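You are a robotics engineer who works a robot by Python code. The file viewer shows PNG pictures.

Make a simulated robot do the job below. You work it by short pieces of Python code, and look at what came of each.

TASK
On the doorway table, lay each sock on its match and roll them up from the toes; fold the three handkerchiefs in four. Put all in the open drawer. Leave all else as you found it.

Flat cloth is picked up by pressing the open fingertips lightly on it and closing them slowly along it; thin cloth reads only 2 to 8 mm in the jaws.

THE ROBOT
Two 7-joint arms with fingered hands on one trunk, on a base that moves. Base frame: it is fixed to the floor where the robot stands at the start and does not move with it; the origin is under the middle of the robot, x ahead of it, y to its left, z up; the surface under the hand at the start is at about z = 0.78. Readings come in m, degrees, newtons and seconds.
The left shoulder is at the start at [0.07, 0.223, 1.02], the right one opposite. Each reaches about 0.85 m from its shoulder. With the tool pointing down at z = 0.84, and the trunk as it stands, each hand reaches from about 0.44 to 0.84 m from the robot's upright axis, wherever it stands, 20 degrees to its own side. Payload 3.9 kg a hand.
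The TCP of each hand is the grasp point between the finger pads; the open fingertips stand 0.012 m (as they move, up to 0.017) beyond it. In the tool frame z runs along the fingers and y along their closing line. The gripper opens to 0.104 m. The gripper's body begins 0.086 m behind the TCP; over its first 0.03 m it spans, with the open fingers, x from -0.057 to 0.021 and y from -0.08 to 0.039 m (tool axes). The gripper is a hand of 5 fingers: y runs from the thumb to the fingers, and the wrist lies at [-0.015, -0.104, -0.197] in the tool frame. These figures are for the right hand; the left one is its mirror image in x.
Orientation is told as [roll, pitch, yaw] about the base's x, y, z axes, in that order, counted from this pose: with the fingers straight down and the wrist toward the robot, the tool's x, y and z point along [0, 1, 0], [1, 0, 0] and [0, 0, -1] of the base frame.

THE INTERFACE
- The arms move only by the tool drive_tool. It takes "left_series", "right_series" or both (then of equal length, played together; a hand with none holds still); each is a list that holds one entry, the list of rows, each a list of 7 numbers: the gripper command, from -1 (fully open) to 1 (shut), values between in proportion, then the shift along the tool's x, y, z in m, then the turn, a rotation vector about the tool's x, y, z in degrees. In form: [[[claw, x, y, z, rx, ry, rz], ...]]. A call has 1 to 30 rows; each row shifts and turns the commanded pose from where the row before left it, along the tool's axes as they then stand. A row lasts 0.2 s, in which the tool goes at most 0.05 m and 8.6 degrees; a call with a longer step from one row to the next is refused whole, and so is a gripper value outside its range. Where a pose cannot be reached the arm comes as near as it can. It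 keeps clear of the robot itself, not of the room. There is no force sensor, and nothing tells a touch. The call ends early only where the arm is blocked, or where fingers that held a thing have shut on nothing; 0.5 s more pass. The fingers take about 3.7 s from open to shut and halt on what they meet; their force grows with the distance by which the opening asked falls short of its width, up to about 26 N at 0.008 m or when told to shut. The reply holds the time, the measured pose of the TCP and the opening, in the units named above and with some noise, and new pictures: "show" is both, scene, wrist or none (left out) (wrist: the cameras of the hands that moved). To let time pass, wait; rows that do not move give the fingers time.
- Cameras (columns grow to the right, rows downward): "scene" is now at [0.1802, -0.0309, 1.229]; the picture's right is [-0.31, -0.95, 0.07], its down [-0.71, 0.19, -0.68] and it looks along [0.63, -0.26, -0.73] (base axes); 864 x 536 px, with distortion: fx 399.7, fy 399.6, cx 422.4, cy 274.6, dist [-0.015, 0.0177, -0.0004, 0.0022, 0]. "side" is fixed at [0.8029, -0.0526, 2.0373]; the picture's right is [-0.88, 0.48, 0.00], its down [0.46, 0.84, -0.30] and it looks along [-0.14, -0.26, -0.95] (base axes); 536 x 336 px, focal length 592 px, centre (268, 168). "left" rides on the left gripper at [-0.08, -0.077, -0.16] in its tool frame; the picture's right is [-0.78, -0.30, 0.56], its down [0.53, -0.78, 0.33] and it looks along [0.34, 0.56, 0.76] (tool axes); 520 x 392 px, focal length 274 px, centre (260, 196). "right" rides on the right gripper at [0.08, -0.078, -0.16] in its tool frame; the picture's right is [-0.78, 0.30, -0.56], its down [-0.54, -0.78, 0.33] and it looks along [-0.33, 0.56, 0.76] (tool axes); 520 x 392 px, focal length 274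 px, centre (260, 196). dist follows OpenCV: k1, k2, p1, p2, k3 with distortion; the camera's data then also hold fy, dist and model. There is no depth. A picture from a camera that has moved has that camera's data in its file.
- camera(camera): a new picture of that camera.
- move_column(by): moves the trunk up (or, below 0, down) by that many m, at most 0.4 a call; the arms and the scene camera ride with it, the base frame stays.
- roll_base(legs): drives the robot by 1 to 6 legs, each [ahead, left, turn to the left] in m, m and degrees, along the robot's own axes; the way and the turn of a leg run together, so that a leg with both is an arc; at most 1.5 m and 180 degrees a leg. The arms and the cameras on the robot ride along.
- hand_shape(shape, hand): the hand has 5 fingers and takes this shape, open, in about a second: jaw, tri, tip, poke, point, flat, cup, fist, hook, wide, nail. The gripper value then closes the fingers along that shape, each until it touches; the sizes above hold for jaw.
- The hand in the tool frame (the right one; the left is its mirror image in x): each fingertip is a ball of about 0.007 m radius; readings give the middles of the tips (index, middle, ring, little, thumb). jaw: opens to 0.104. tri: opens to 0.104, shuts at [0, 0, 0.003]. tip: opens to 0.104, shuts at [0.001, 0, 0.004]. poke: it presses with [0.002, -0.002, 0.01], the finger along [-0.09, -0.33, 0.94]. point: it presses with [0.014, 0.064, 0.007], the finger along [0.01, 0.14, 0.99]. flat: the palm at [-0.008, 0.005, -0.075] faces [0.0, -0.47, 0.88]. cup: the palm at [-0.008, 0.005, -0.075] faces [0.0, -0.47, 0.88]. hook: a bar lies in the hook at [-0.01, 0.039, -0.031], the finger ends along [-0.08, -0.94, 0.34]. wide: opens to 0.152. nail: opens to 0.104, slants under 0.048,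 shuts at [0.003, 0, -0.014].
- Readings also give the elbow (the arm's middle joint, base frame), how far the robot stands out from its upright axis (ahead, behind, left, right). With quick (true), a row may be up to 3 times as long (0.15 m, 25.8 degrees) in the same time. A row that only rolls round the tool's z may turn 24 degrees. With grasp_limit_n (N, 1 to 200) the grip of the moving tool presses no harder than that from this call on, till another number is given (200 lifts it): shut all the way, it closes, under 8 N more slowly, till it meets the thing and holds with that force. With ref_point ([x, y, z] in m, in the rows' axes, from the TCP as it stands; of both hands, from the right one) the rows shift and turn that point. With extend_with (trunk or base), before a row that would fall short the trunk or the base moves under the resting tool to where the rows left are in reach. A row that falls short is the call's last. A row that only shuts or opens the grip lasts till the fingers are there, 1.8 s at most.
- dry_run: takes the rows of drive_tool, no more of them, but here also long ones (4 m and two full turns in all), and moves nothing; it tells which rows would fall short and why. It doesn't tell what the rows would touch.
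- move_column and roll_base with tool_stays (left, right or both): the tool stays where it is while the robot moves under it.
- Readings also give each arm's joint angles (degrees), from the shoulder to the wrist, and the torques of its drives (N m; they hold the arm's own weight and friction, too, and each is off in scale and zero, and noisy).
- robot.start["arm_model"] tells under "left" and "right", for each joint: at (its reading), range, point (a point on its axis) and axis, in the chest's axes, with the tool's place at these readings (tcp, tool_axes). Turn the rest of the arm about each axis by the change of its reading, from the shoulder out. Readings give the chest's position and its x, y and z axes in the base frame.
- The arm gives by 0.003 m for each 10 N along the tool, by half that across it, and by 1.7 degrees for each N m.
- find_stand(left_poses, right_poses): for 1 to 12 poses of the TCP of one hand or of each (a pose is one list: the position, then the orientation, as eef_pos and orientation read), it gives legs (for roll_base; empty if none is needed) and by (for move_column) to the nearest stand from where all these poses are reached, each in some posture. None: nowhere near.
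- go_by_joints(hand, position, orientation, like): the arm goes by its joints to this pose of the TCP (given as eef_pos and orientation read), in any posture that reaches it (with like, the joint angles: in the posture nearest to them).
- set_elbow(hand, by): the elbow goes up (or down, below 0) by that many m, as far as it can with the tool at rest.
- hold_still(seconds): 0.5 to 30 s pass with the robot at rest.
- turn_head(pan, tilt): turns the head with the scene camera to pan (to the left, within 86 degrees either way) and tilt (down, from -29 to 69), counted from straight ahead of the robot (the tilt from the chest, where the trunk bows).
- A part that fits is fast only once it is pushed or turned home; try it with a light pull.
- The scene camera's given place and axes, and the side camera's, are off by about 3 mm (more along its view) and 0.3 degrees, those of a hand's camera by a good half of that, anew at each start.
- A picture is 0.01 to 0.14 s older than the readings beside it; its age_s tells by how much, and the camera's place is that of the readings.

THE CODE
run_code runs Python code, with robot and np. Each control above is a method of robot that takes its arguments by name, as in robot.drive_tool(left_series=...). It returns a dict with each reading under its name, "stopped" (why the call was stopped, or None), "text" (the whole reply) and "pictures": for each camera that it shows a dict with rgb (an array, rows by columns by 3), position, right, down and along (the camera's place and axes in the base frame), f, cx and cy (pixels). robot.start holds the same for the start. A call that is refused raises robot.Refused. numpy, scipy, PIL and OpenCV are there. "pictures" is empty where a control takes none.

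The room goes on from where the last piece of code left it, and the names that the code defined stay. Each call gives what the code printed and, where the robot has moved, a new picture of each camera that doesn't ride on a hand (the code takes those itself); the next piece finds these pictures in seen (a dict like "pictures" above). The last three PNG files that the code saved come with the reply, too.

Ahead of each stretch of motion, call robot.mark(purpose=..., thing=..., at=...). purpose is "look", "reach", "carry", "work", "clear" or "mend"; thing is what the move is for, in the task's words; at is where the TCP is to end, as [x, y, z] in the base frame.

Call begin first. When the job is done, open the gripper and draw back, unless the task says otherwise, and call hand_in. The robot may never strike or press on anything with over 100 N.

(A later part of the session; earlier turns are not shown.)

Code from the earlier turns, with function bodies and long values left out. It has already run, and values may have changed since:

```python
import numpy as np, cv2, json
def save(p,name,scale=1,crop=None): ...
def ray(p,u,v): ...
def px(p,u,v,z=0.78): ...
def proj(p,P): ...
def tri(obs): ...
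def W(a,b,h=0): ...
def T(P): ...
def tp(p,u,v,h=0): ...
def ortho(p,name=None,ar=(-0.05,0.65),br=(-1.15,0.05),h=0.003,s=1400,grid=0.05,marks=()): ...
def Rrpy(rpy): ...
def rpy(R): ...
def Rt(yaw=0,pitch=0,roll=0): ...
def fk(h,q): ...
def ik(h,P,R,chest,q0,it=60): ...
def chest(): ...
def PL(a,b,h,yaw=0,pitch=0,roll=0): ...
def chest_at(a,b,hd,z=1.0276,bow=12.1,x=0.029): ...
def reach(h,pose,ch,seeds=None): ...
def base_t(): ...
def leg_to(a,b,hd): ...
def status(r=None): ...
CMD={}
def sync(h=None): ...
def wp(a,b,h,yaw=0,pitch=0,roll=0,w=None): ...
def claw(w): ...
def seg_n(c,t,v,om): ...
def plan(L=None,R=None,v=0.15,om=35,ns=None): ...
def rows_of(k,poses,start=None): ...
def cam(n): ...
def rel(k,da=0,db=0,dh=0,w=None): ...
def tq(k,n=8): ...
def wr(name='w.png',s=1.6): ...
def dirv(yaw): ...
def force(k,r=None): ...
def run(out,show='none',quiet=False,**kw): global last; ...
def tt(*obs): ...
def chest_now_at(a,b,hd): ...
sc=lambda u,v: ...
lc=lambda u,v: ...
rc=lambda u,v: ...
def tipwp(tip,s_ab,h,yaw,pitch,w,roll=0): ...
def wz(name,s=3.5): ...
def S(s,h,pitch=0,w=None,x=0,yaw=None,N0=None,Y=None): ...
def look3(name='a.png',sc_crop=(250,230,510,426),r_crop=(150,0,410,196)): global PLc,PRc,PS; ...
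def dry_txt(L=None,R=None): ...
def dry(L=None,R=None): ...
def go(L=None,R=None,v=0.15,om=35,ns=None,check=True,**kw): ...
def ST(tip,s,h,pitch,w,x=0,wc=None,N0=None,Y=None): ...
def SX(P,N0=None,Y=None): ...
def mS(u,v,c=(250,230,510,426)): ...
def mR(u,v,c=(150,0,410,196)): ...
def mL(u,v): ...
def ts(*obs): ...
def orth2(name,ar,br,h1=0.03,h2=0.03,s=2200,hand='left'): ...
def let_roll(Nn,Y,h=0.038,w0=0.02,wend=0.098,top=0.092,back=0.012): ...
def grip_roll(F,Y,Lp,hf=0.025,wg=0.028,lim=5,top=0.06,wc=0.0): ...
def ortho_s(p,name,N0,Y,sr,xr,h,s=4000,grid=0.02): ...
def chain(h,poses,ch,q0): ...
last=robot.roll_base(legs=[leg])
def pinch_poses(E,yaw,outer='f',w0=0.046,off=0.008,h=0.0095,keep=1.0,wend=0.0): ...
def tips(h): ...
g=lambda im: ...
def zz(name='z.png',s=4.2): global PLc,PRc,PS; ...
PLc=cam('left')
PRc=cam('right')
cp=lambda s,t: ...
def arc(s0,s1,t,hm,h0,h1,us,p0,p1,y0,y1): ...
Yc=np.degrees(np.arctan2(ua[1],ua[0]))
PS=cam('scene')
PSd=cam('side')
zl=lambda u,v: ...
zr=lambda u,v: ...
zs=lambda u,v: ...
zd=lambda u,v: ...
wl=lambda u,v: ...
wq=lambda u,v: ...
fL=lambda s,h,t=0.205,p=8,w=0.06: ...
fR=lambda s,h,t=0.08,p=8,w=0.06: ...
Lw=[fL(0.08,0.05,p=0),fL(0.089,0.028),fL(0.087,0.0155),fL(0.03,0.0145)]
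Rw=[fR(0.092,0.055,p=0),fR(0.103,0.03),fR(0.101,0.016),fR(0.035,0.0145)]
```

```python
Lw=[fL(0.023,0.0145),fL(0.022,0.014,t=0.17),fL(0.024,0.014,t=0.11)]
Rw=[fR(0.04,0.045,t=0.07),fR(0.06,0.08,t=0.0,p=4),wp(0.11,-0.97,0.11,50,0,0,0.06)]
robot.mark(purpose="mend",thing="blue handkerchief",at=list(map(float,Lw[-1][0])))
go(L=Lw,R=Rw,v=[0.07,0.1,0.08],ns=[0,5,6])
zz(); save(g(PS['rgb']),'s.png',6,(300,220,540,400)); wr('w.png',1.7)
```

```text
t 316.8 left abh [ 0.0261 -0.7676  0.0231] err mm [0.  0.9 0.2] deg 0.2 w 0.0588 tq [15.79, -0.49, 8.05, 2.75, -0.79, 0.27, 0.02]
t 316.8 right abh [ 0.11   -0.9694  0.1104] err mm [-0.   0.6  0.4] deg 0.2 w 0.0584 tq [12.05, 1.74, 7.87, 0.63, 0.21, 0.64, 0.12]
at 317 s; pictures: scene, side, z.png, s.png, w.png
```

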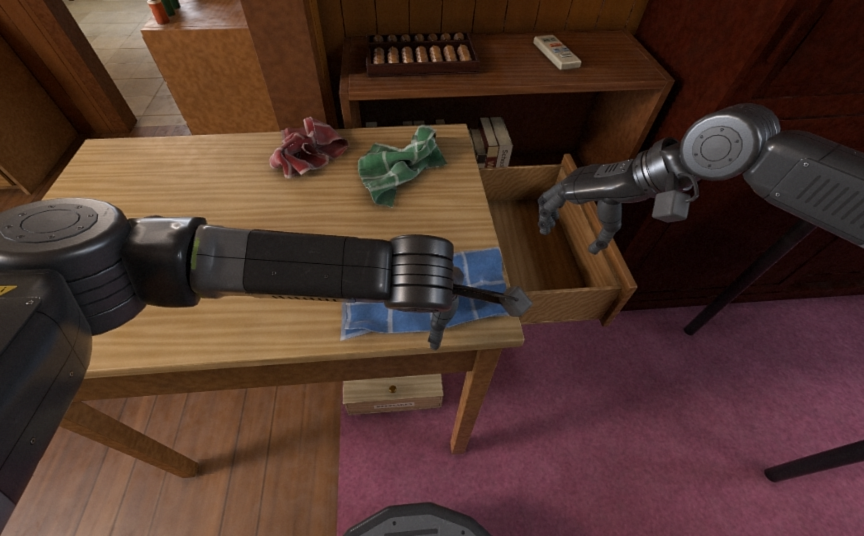

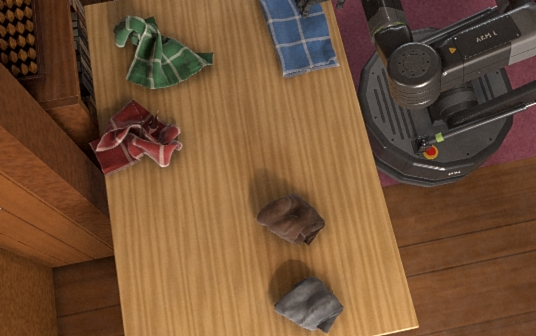

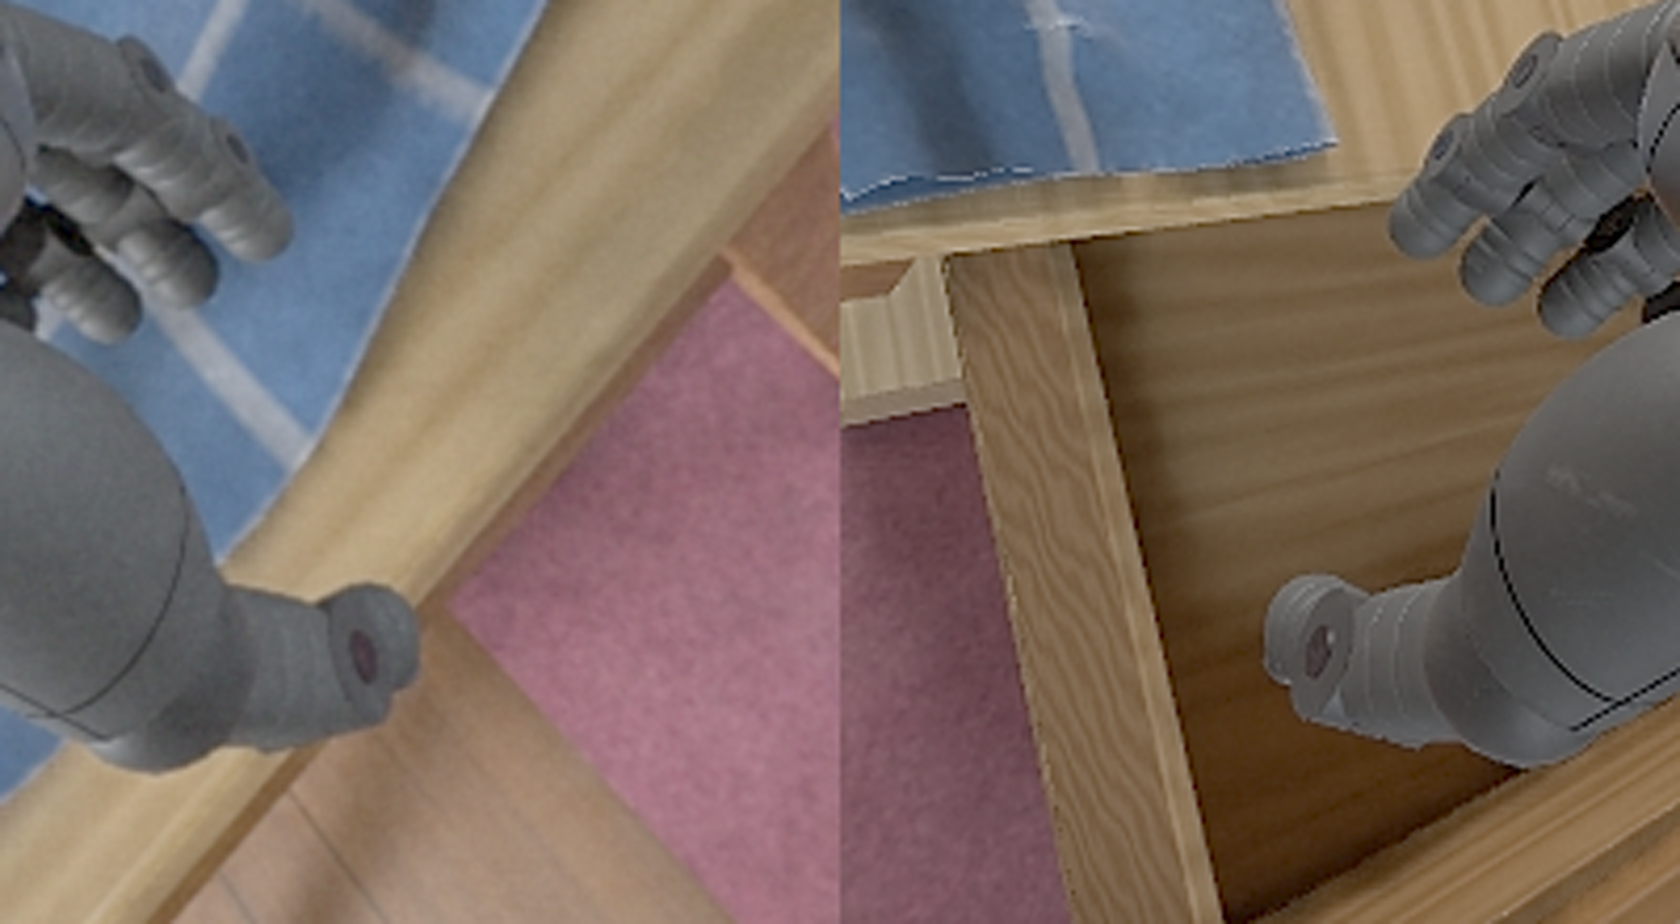

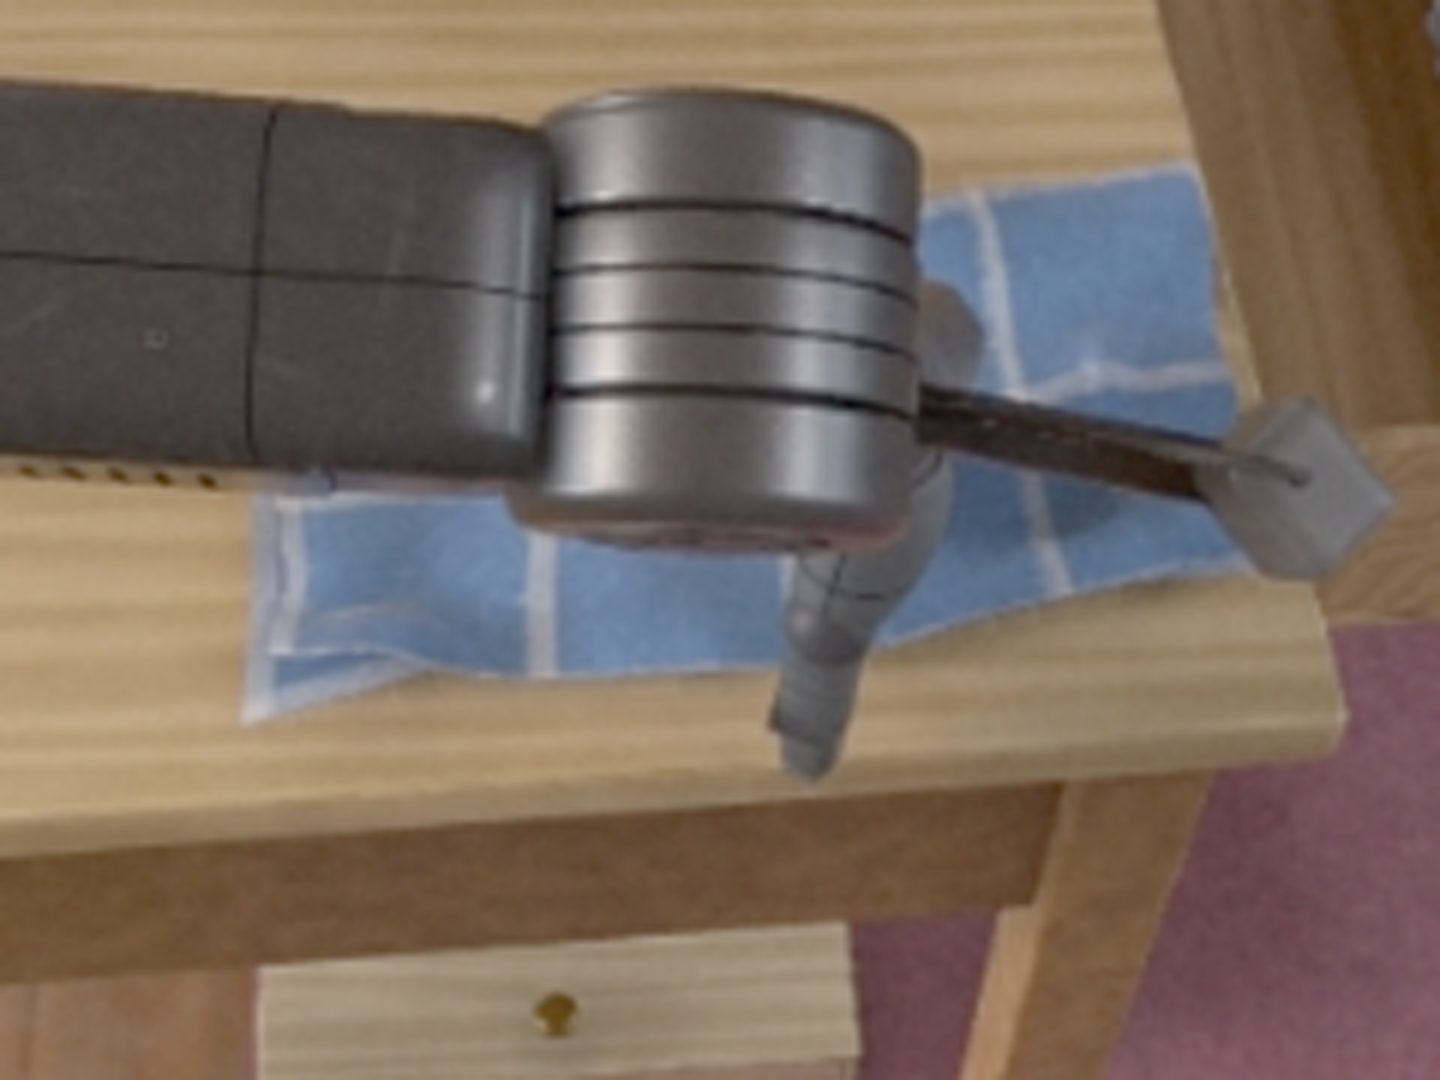

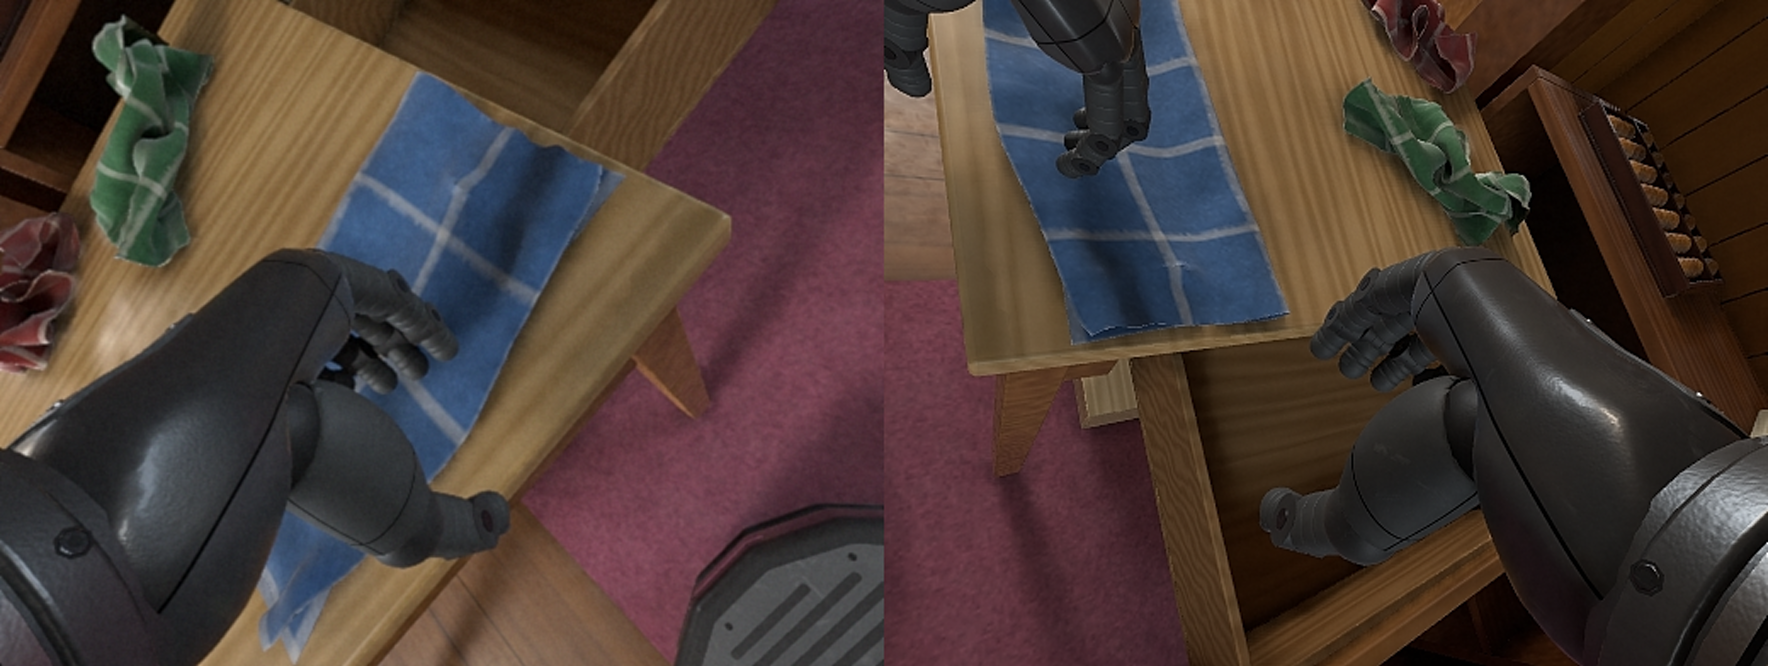

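```python
HD=dict(R=PRc,L=PLc,S=PS)
C=cp(0.066,0.141); print(C)
Lw=[fL(0.024,0.05,t=0.125),wp(0.07,-0.62,0.10,-20,0,0,0.06),wp(0.12,-0.50,0.12,-20,0,0,0.06)]
Rw=[wp(0.11,-0.955,0.11,56,0,0,0.064),wp(0.11,-0.86,0.09,78,0,0,0.074),wp(*C,0.05,Yc+90,-1,0,0.079)]
robot.mark(purpose="reach",thing="blue handkerchief",at=list(map(float,W(*C,0.015))))
go(L=Lw,R=Rw,v=[0.1,0.2,0.18])
PS=cam('scene'); PRc=cam('right'); PLc=cam('left'); PSd=cam('side'); status()
o=[ortho(p,None,ar=(-0.02,0.22),br=(-0.92,-0.57),s=2300,h=0.005,grid=0.02,marks=tips('right')) for p in (PS,PRc,PLc,PSd)]
save(g(np.vstack([np.hstack(o[:2]),np.hstack(o[2:])])),'o.png')
```

```text
[ 0.09917886 -0.7462912 ]
t 320.0 left abh [ 0.1206 -0.4989  0.1194] err mm [ 0.6  1.1 -0.6] deg 0.2 w 0.0588 tq [13.95, -0.58, 8.64, 1.15, -0.52, 0.62, -0.02]
t 320.0 right abh [ 0.0986 -0.744   0.05  ] err mm [-0.6  2.3 -0. ] deg 0.3 w 0.0768 tq [15.6, 0.85, 7.73, 1.37, 0.69, 0.46, 0.07]
t 320.0 stopped None
left abh [ 0.1206 -0.4989  0.1194] rpy [ -0.1  -0.2 -20. ] w 0.0588 q [93.6, 56.1, -95.2, 111.1, 62.7, -55.5, 43.8] tq [13.95, -0.58, 8.64, 1.15, -0.52, 0.62, -0.02]
right abh [ 0.0986 -0.744   0.05  ] rpy [-0.1 -0.7 95.1] w 0.0768 q [77.0, 31.1, -81.9, 83.0, 104.2, -61.3, -52.1] tq [15.6, 0.85, 7.73, 1.37, 0.69, 0.46, 0.07]
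at 320 s; pictures: scene, side, o.png
```

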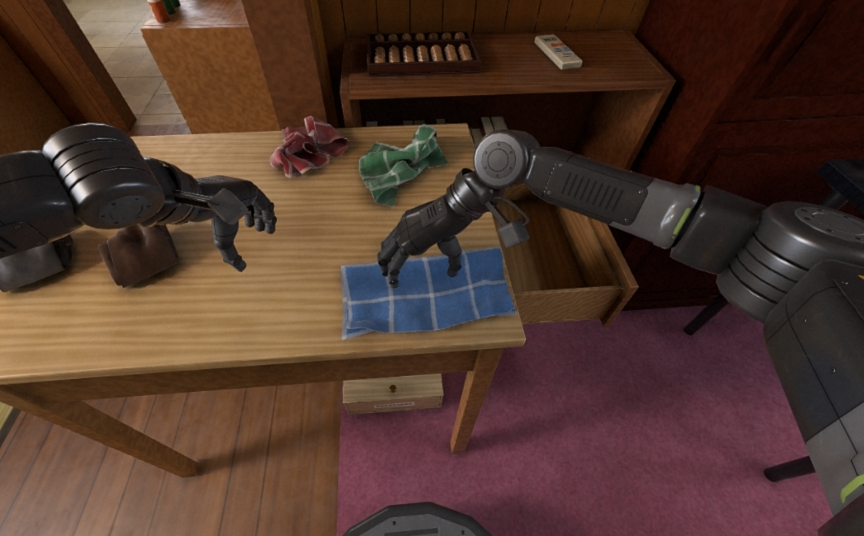

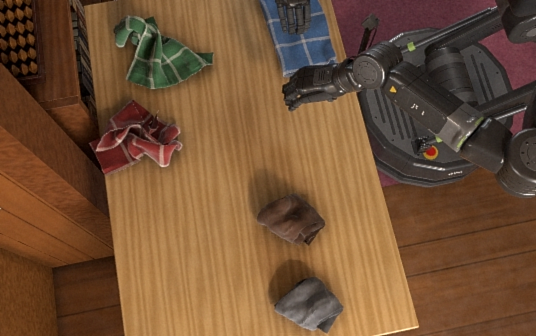

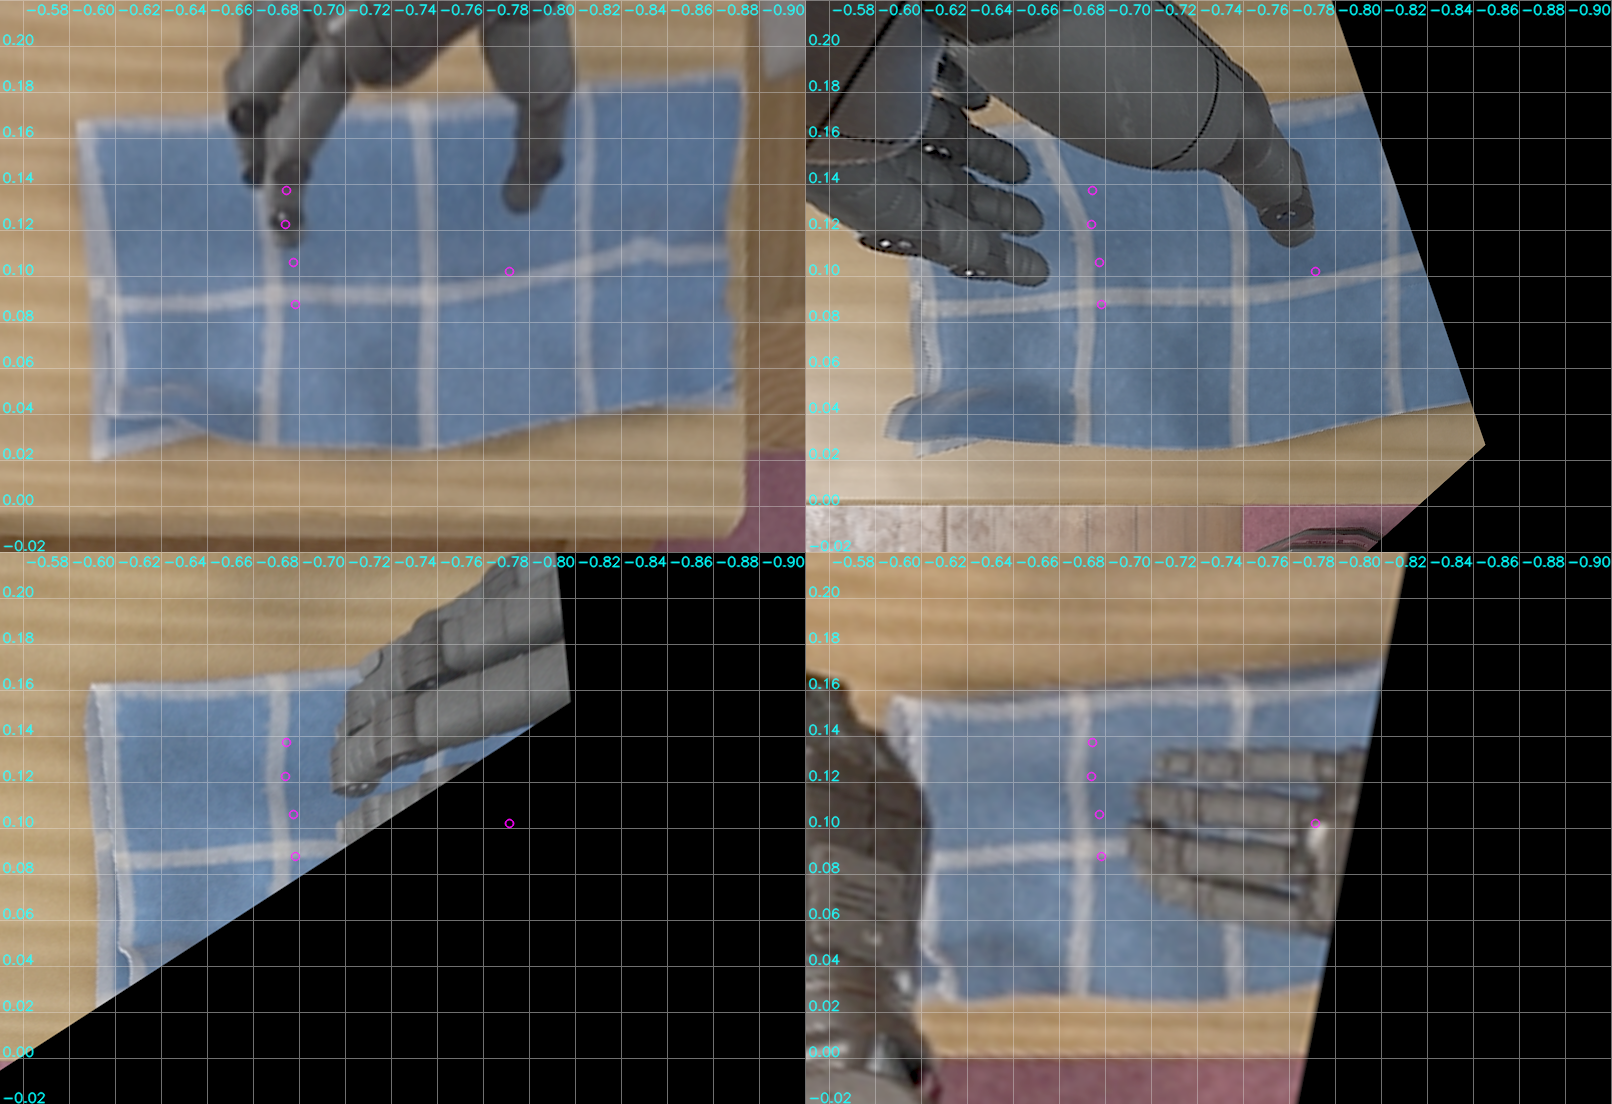

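```python
C=np.array([0.097,-0.7525]); Yp=93.5
go(R=[wp(*C,0.022,Yp,-1,0,0.079),wp(*C,0.0115,Yp,-1,0,0.079),wp(*C,0.0115,Yp,-1,0,0.035)],v=[0.06,0.025,0.05],ns=[0,2,10],grasp_limit_n=15)
def vw(name='v.png',sc=(330,190,540,360),rc=(110,110,370,320),lc=(0,0,520,392)):
    global PS,PLc,PRc
    PS=cam('scene'); PLc=cam('left'); PRc=cam('right')
    f=lambda im,c:cv2.resize(np.asarray(im)[c[1]:c[3],c[0]:c[2]],(int(round(760*(c[2]-c[0])/(c[3]-c[1]))),760),interpolation=cv2.INTER_CUBIC)
    save(g(np.hstack([f(PS['rgb'],sc),f(PRc['rgb'],rc)])),name)
vw(); print(np.round(tips('right'),4))
```

```text
STOPPED stopped in row 8 (right hand): the held thing left the tool; the commanded pose is now the measured one ['stopped in row 8 (right hand): the held thing left the tool; the commanded pose is now the measured one'] chunk from 0
t 322.4 stopped stopped in row 8 (right hand): the held thing left the tool; the commanded pose is now the measured one
left abh [ 0.1206 -0.4988  0.1194] rpy [ -0.1  -0.2 -20. ] w 0.0588 q [93.5, 56.1, -95.2, 111.0, 62.6, -55.4, 43.8] tq [14.44, 0.18, 8.6, 1.62, -0.51, 0.63, -0.01]
right abh [ 0.0966 -0.7503  0.0124] rpy [ 0.1 -0.6 93.5] w 0.0656 q [73.9, 31.4, -83.8, 81.5, 103.2, -57.5, -53.7] tq [14.08, 0.88, 6.96, 1.17, 0.43, 0.44, -0.01]
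Traceback (most recent call last):
  File "code110", line 2, in <module>
    go(R=[wp(*C,0.022,Yp,-1,0,0.079),wp(*C,0.0115,Yp,-1,0,0.079),wp(*C,0.0115,Yp,-1,0,0.035)],v=[0.06,0.025,0.05],ns=[0,2,10],grasp_limit_n=15)
    ~~^^^^^^^^^^^^^^^^^^^^^^^^^^^^^^^^^^^^^^^^^^^^^^^^^^^^^^^^^^^^^^^^^^^^^^^^^^^^^^^^^^^^^^^^^^^^^^^^^^^^^^^^^^^^^^^^^^^^^^^^^^^^^^^^^^^^^^^^^
  File "code48", line 18, in go
    return run(plan(L,R,v,om,ns),**kw)
  File "code21", line 13, in run
    status(); raise RuntimeError('stopped')
              ^^^^^^^^^^^^^^^^^^^^^^^^^^^^^
RuntimeError: stopped
at 322 s; pictures: scene, side
```

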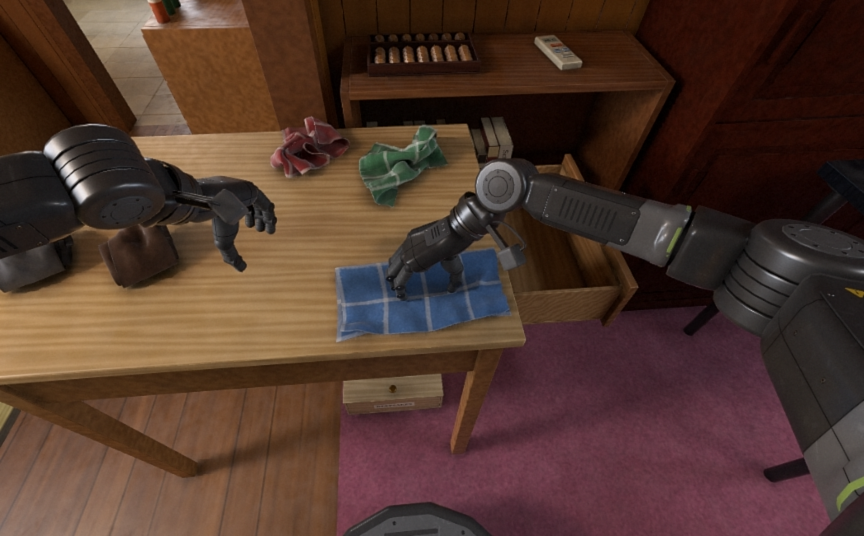

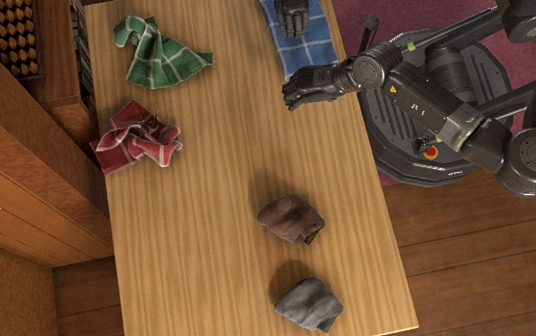

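```python
def vw(name='v.png',sc=(330,190,540,360),rc=(110,110,370,320),hand='right'):
    global PS,PLc,PRc
    PS=cam('scene'); PLc=cam('left'); PRc=cam('right')
    f=lambda im,c:cv2.resize(np.asarray(im)[c[1]:c[3],c[0]:c[2]],(int(round(760*(c[2]-c[0])/(c[3]-c[1]))),760),interpolation=cv2.INTER_CUBIC)
    save(g(np.hstack([f(PS['rgb'],sc),f((PRc if hand=='right' else PLc)['rgb'],rc)])),name)
vw(); print(np.round(tips('right'),4)); print(last['right_fingertips'], CMD['right'][2])
o=[ortho(p,None,ar=(-0.02,0.22),br=(-0.92,-0.57),s=2300,h=0.005,grid=0.02,marks=tips('right')) for p in (PS,PRc)]
save(g(np.hstack(o[:2])),'o.png')
```

```text
[[ 0.0878 -0.7105  0.0088]
 [ 0.1048 -0.7093  0.0088]
 [ 0.122  -0.7088  0.0129]
 [ 0.1363 -0.7084  0.0251]
 [ 0.0993 -0.7929  0.0091]]
[[0.0063, 0.0402, 0.004], [-0.0107, 0.0404, 0.004], [-0.0279, 0.0399, -0.0001], [-0.0422, 0.0395, -0.0124], [-0.0001, -0.0427, 0.0029]] 0.035
at 323 s; pictures: v.png, o.png
```

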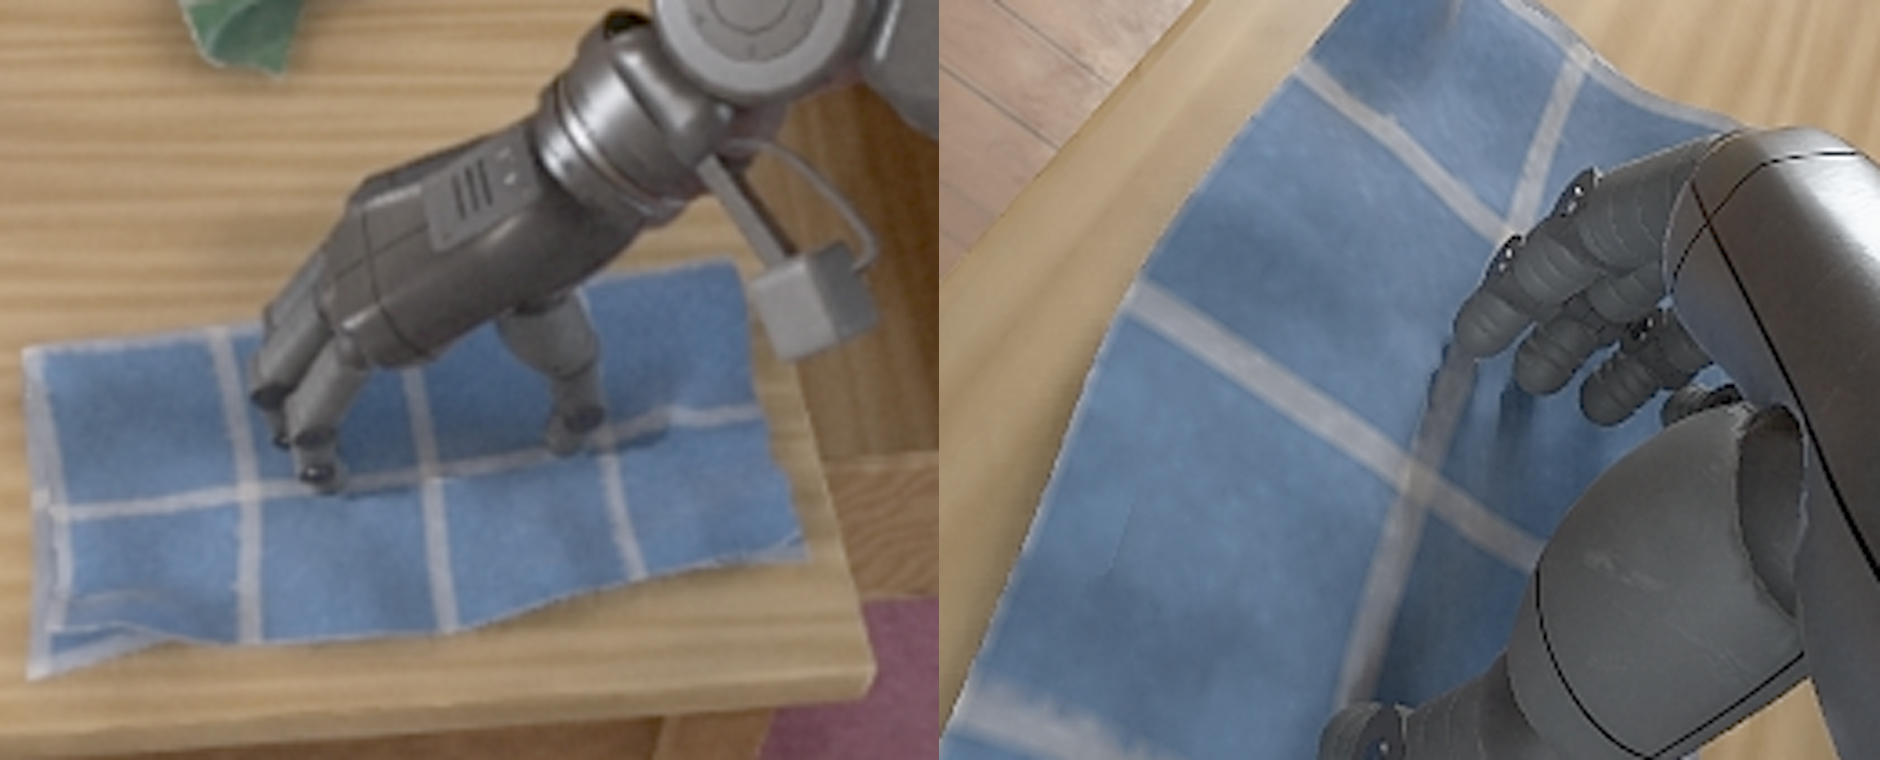

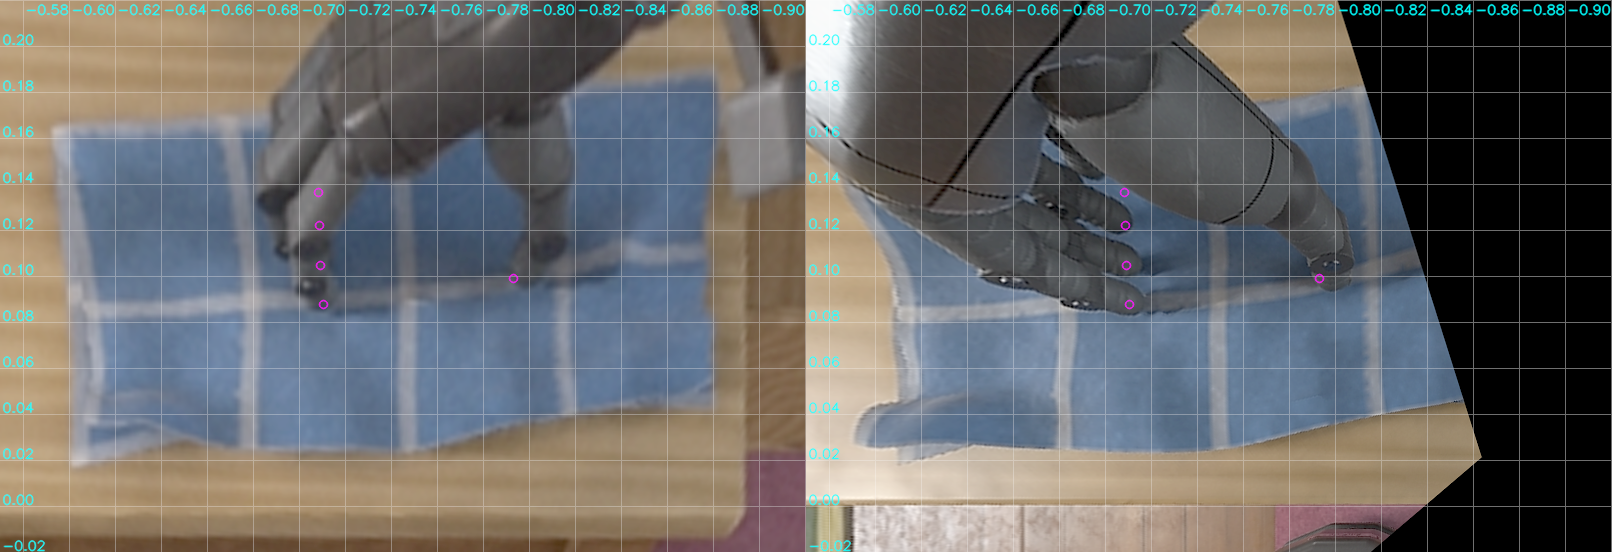

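```python
C=np.array([0.096,-0.7425])
robot.mark(purpose="mend",thing="blue handkerchief",at=list(map(float,W(*C,0.01))))
CMD['right'][2]=0.066
try:
    go(R=[wp(0.0965,-0.7503,0.021,Yp,-1,0,0.068),wp(*C,0.021,Yp,0,0,0.094),wp(*C,0.0075,Yp,0,0,0.094),None,wp(*C,0.0075,Yp,0,0,0.045)],v=[0.04,0.06,0.03,0.05,0.05],ns=[0,0,3,1,11],grasp_limit_n=20)
except RuntimeError as e: print(e)
vw(); print(np.round(tips('right'),4))
```

```text
t 329.7 right abh [ 0.0966 -0.7406  0.0115] err mm [0.6 1.9 4. ] deg 0.4 w 0.028 tq [12.79, 1.39, 4.7, 0.67, -0.13, -0.15, -0.02]
[[ 0.09   -0.723   0.0087]
 [ 0.1059 -0.7177  0.0087]
 [ 0.1233 -0.72    0.0119]
 [ 0.1383 -0.7163  0.0238]
 [ 0.0964 -0.7536  0.01  ]]
at 330 s; pictures: scene, side, v.png
```

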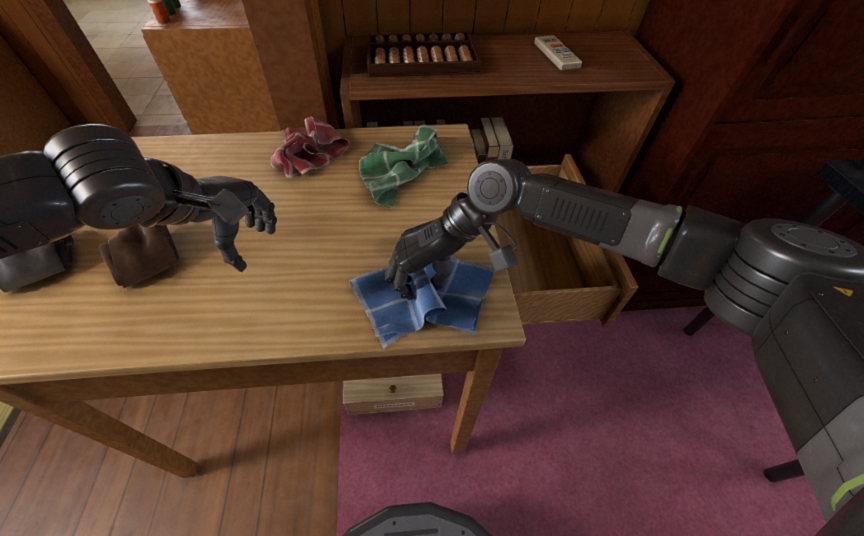

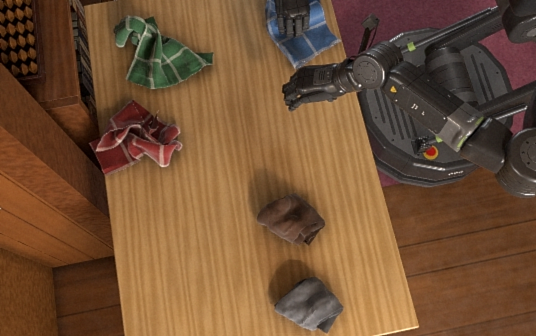

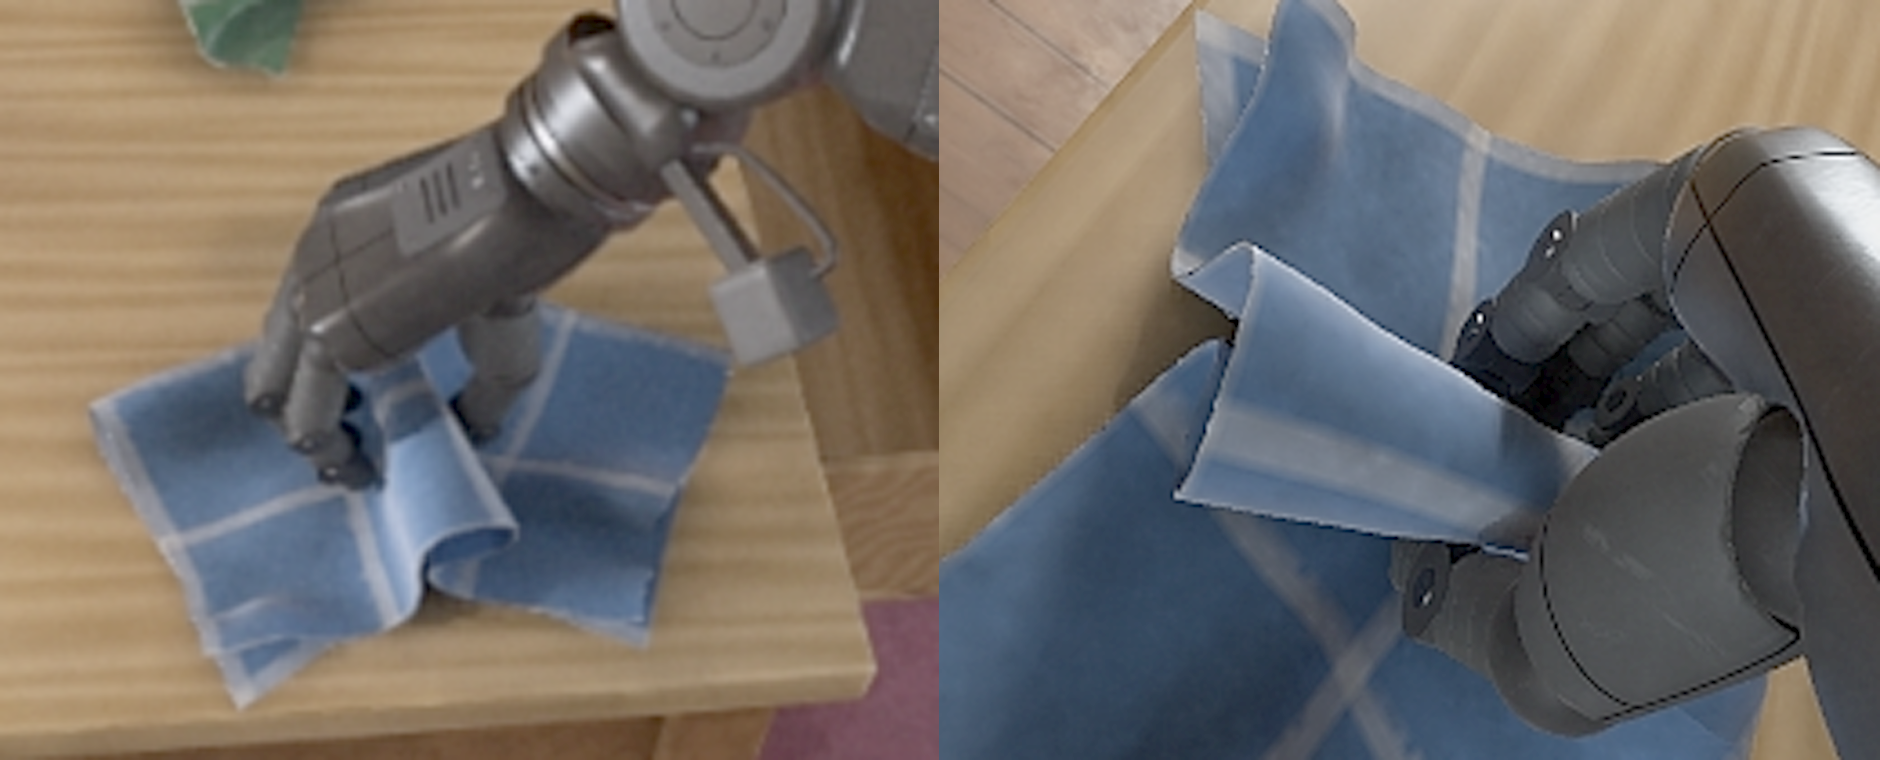

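```python
robot.mark(purpose="work",thing="blue handkerchief",at=list(map(float,W(0.1,-0.735,0.15))))
try:
    go(R=[wp(*C,0.0115,Yp,0,0,0.0),None],v=0.05,ns=[8,2],grasp_limit_n=15)
    go(R=[wp(0.098,-0.74,0.06,Yp,0,0,0.0),wp(0.102,-0.735,0.15,Yp,0,0,0.0)],v=[0.06,0.1])
except RuntimeError as e: print(e)
vw(sc=(330,140,560,350),rc=(60,60,400,392)); print(np.round(tips('right'),4)); save(g(PLc['rgb']),'l.png',2.5)
```

```text
t 333.6 right abh [ 0.0956 -0.7421  0.0121] err mm [-0.4  0.4  0.6] deg 0.1 w 0.0108 tq [14.87, 0.75, 7.02, 1.3, 0.44, 0.29, 0.05]
t 336.7 right abh [ 0.1017 -0.7363  0.1501] err mm [-0.3 -1.3  0.1] deg 0.1 w 0.0044 tq [15.31, 0.4, 8.13, 0.96, 0.66, 0.48, 0.04]
[[ 0.0938 -0.725   0.1465]
 [ 0.1123 -0.7247  0.1453]
 [ 0.1295 -0.7288  0.1499]
 [ 0.1432 -0.7266  0.162 ]
 [ 0.101  -0.7393  0.1492]]
at 337 s; pictures: scene, side, v.png, l.png
```

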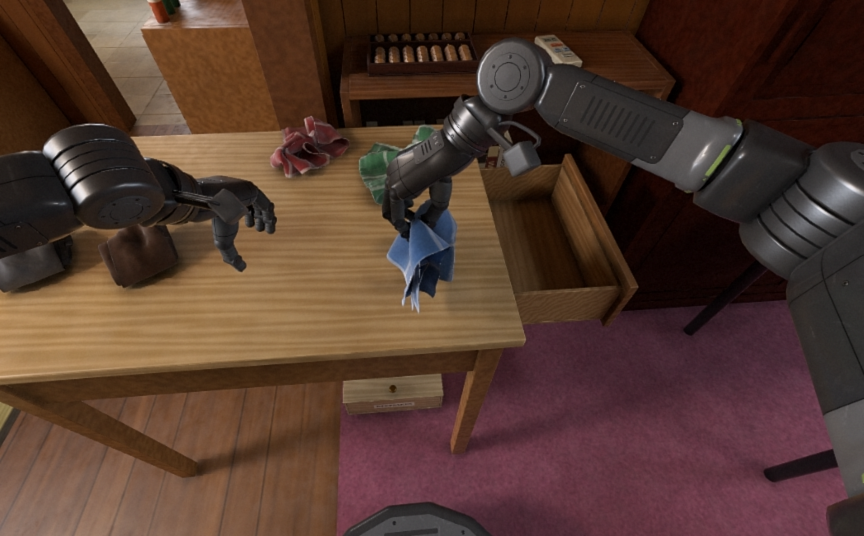

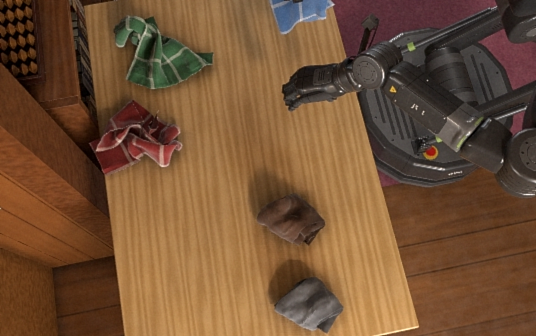

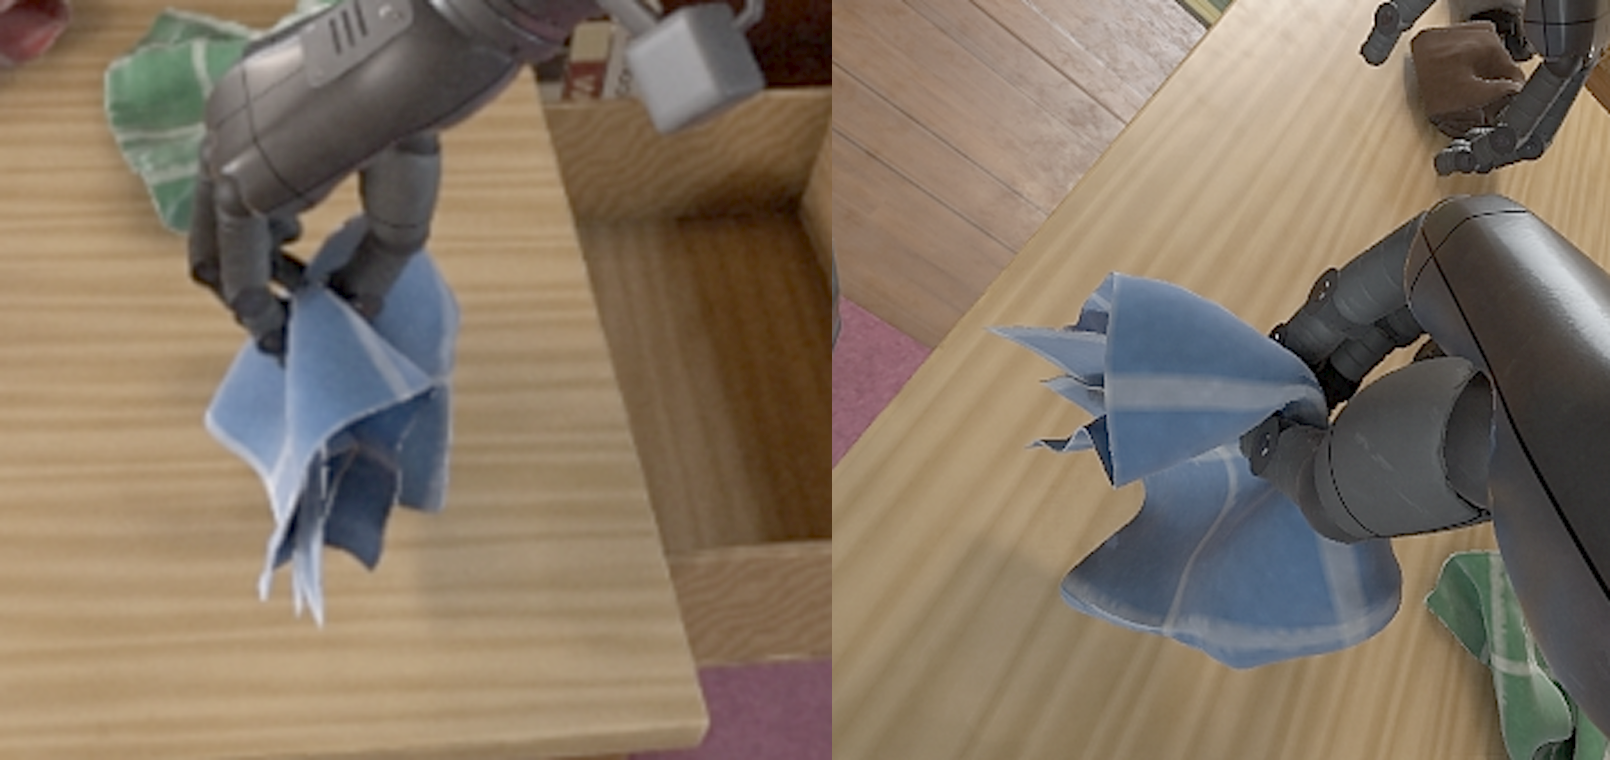

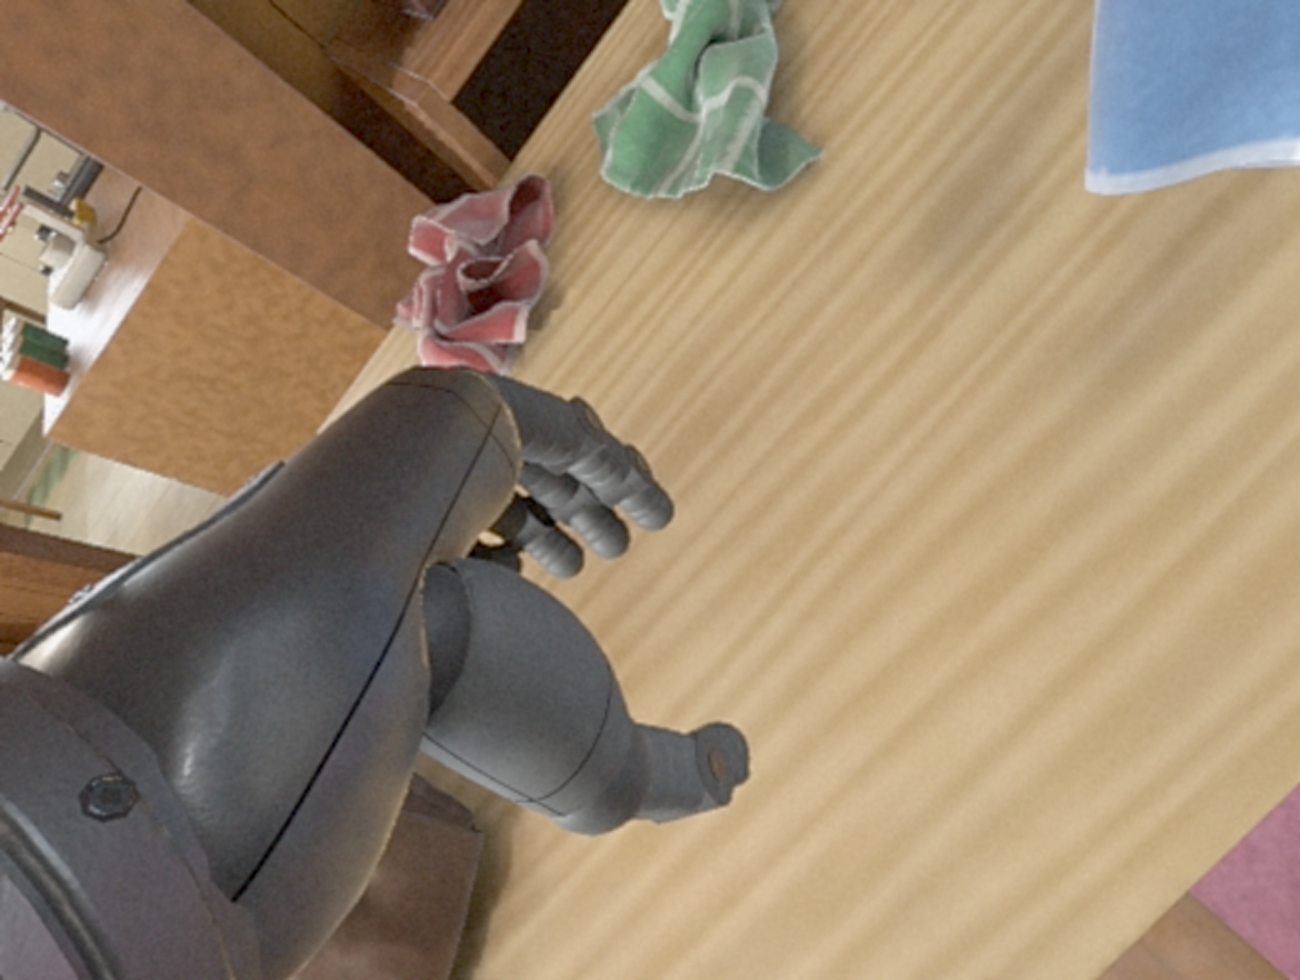

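```python
PSd=cam('side'); save(g(PSd['rgb']),'sd.png',12,(250,0,360,50))
save(g(PS['rgb']),'s.png',9,(370,190,480,320)); save(g(PRc['rgb']),'r.png',4,(110,150,340,370))
```

```text
at 337 s; pictures: sd.png, s.png, r.png
```

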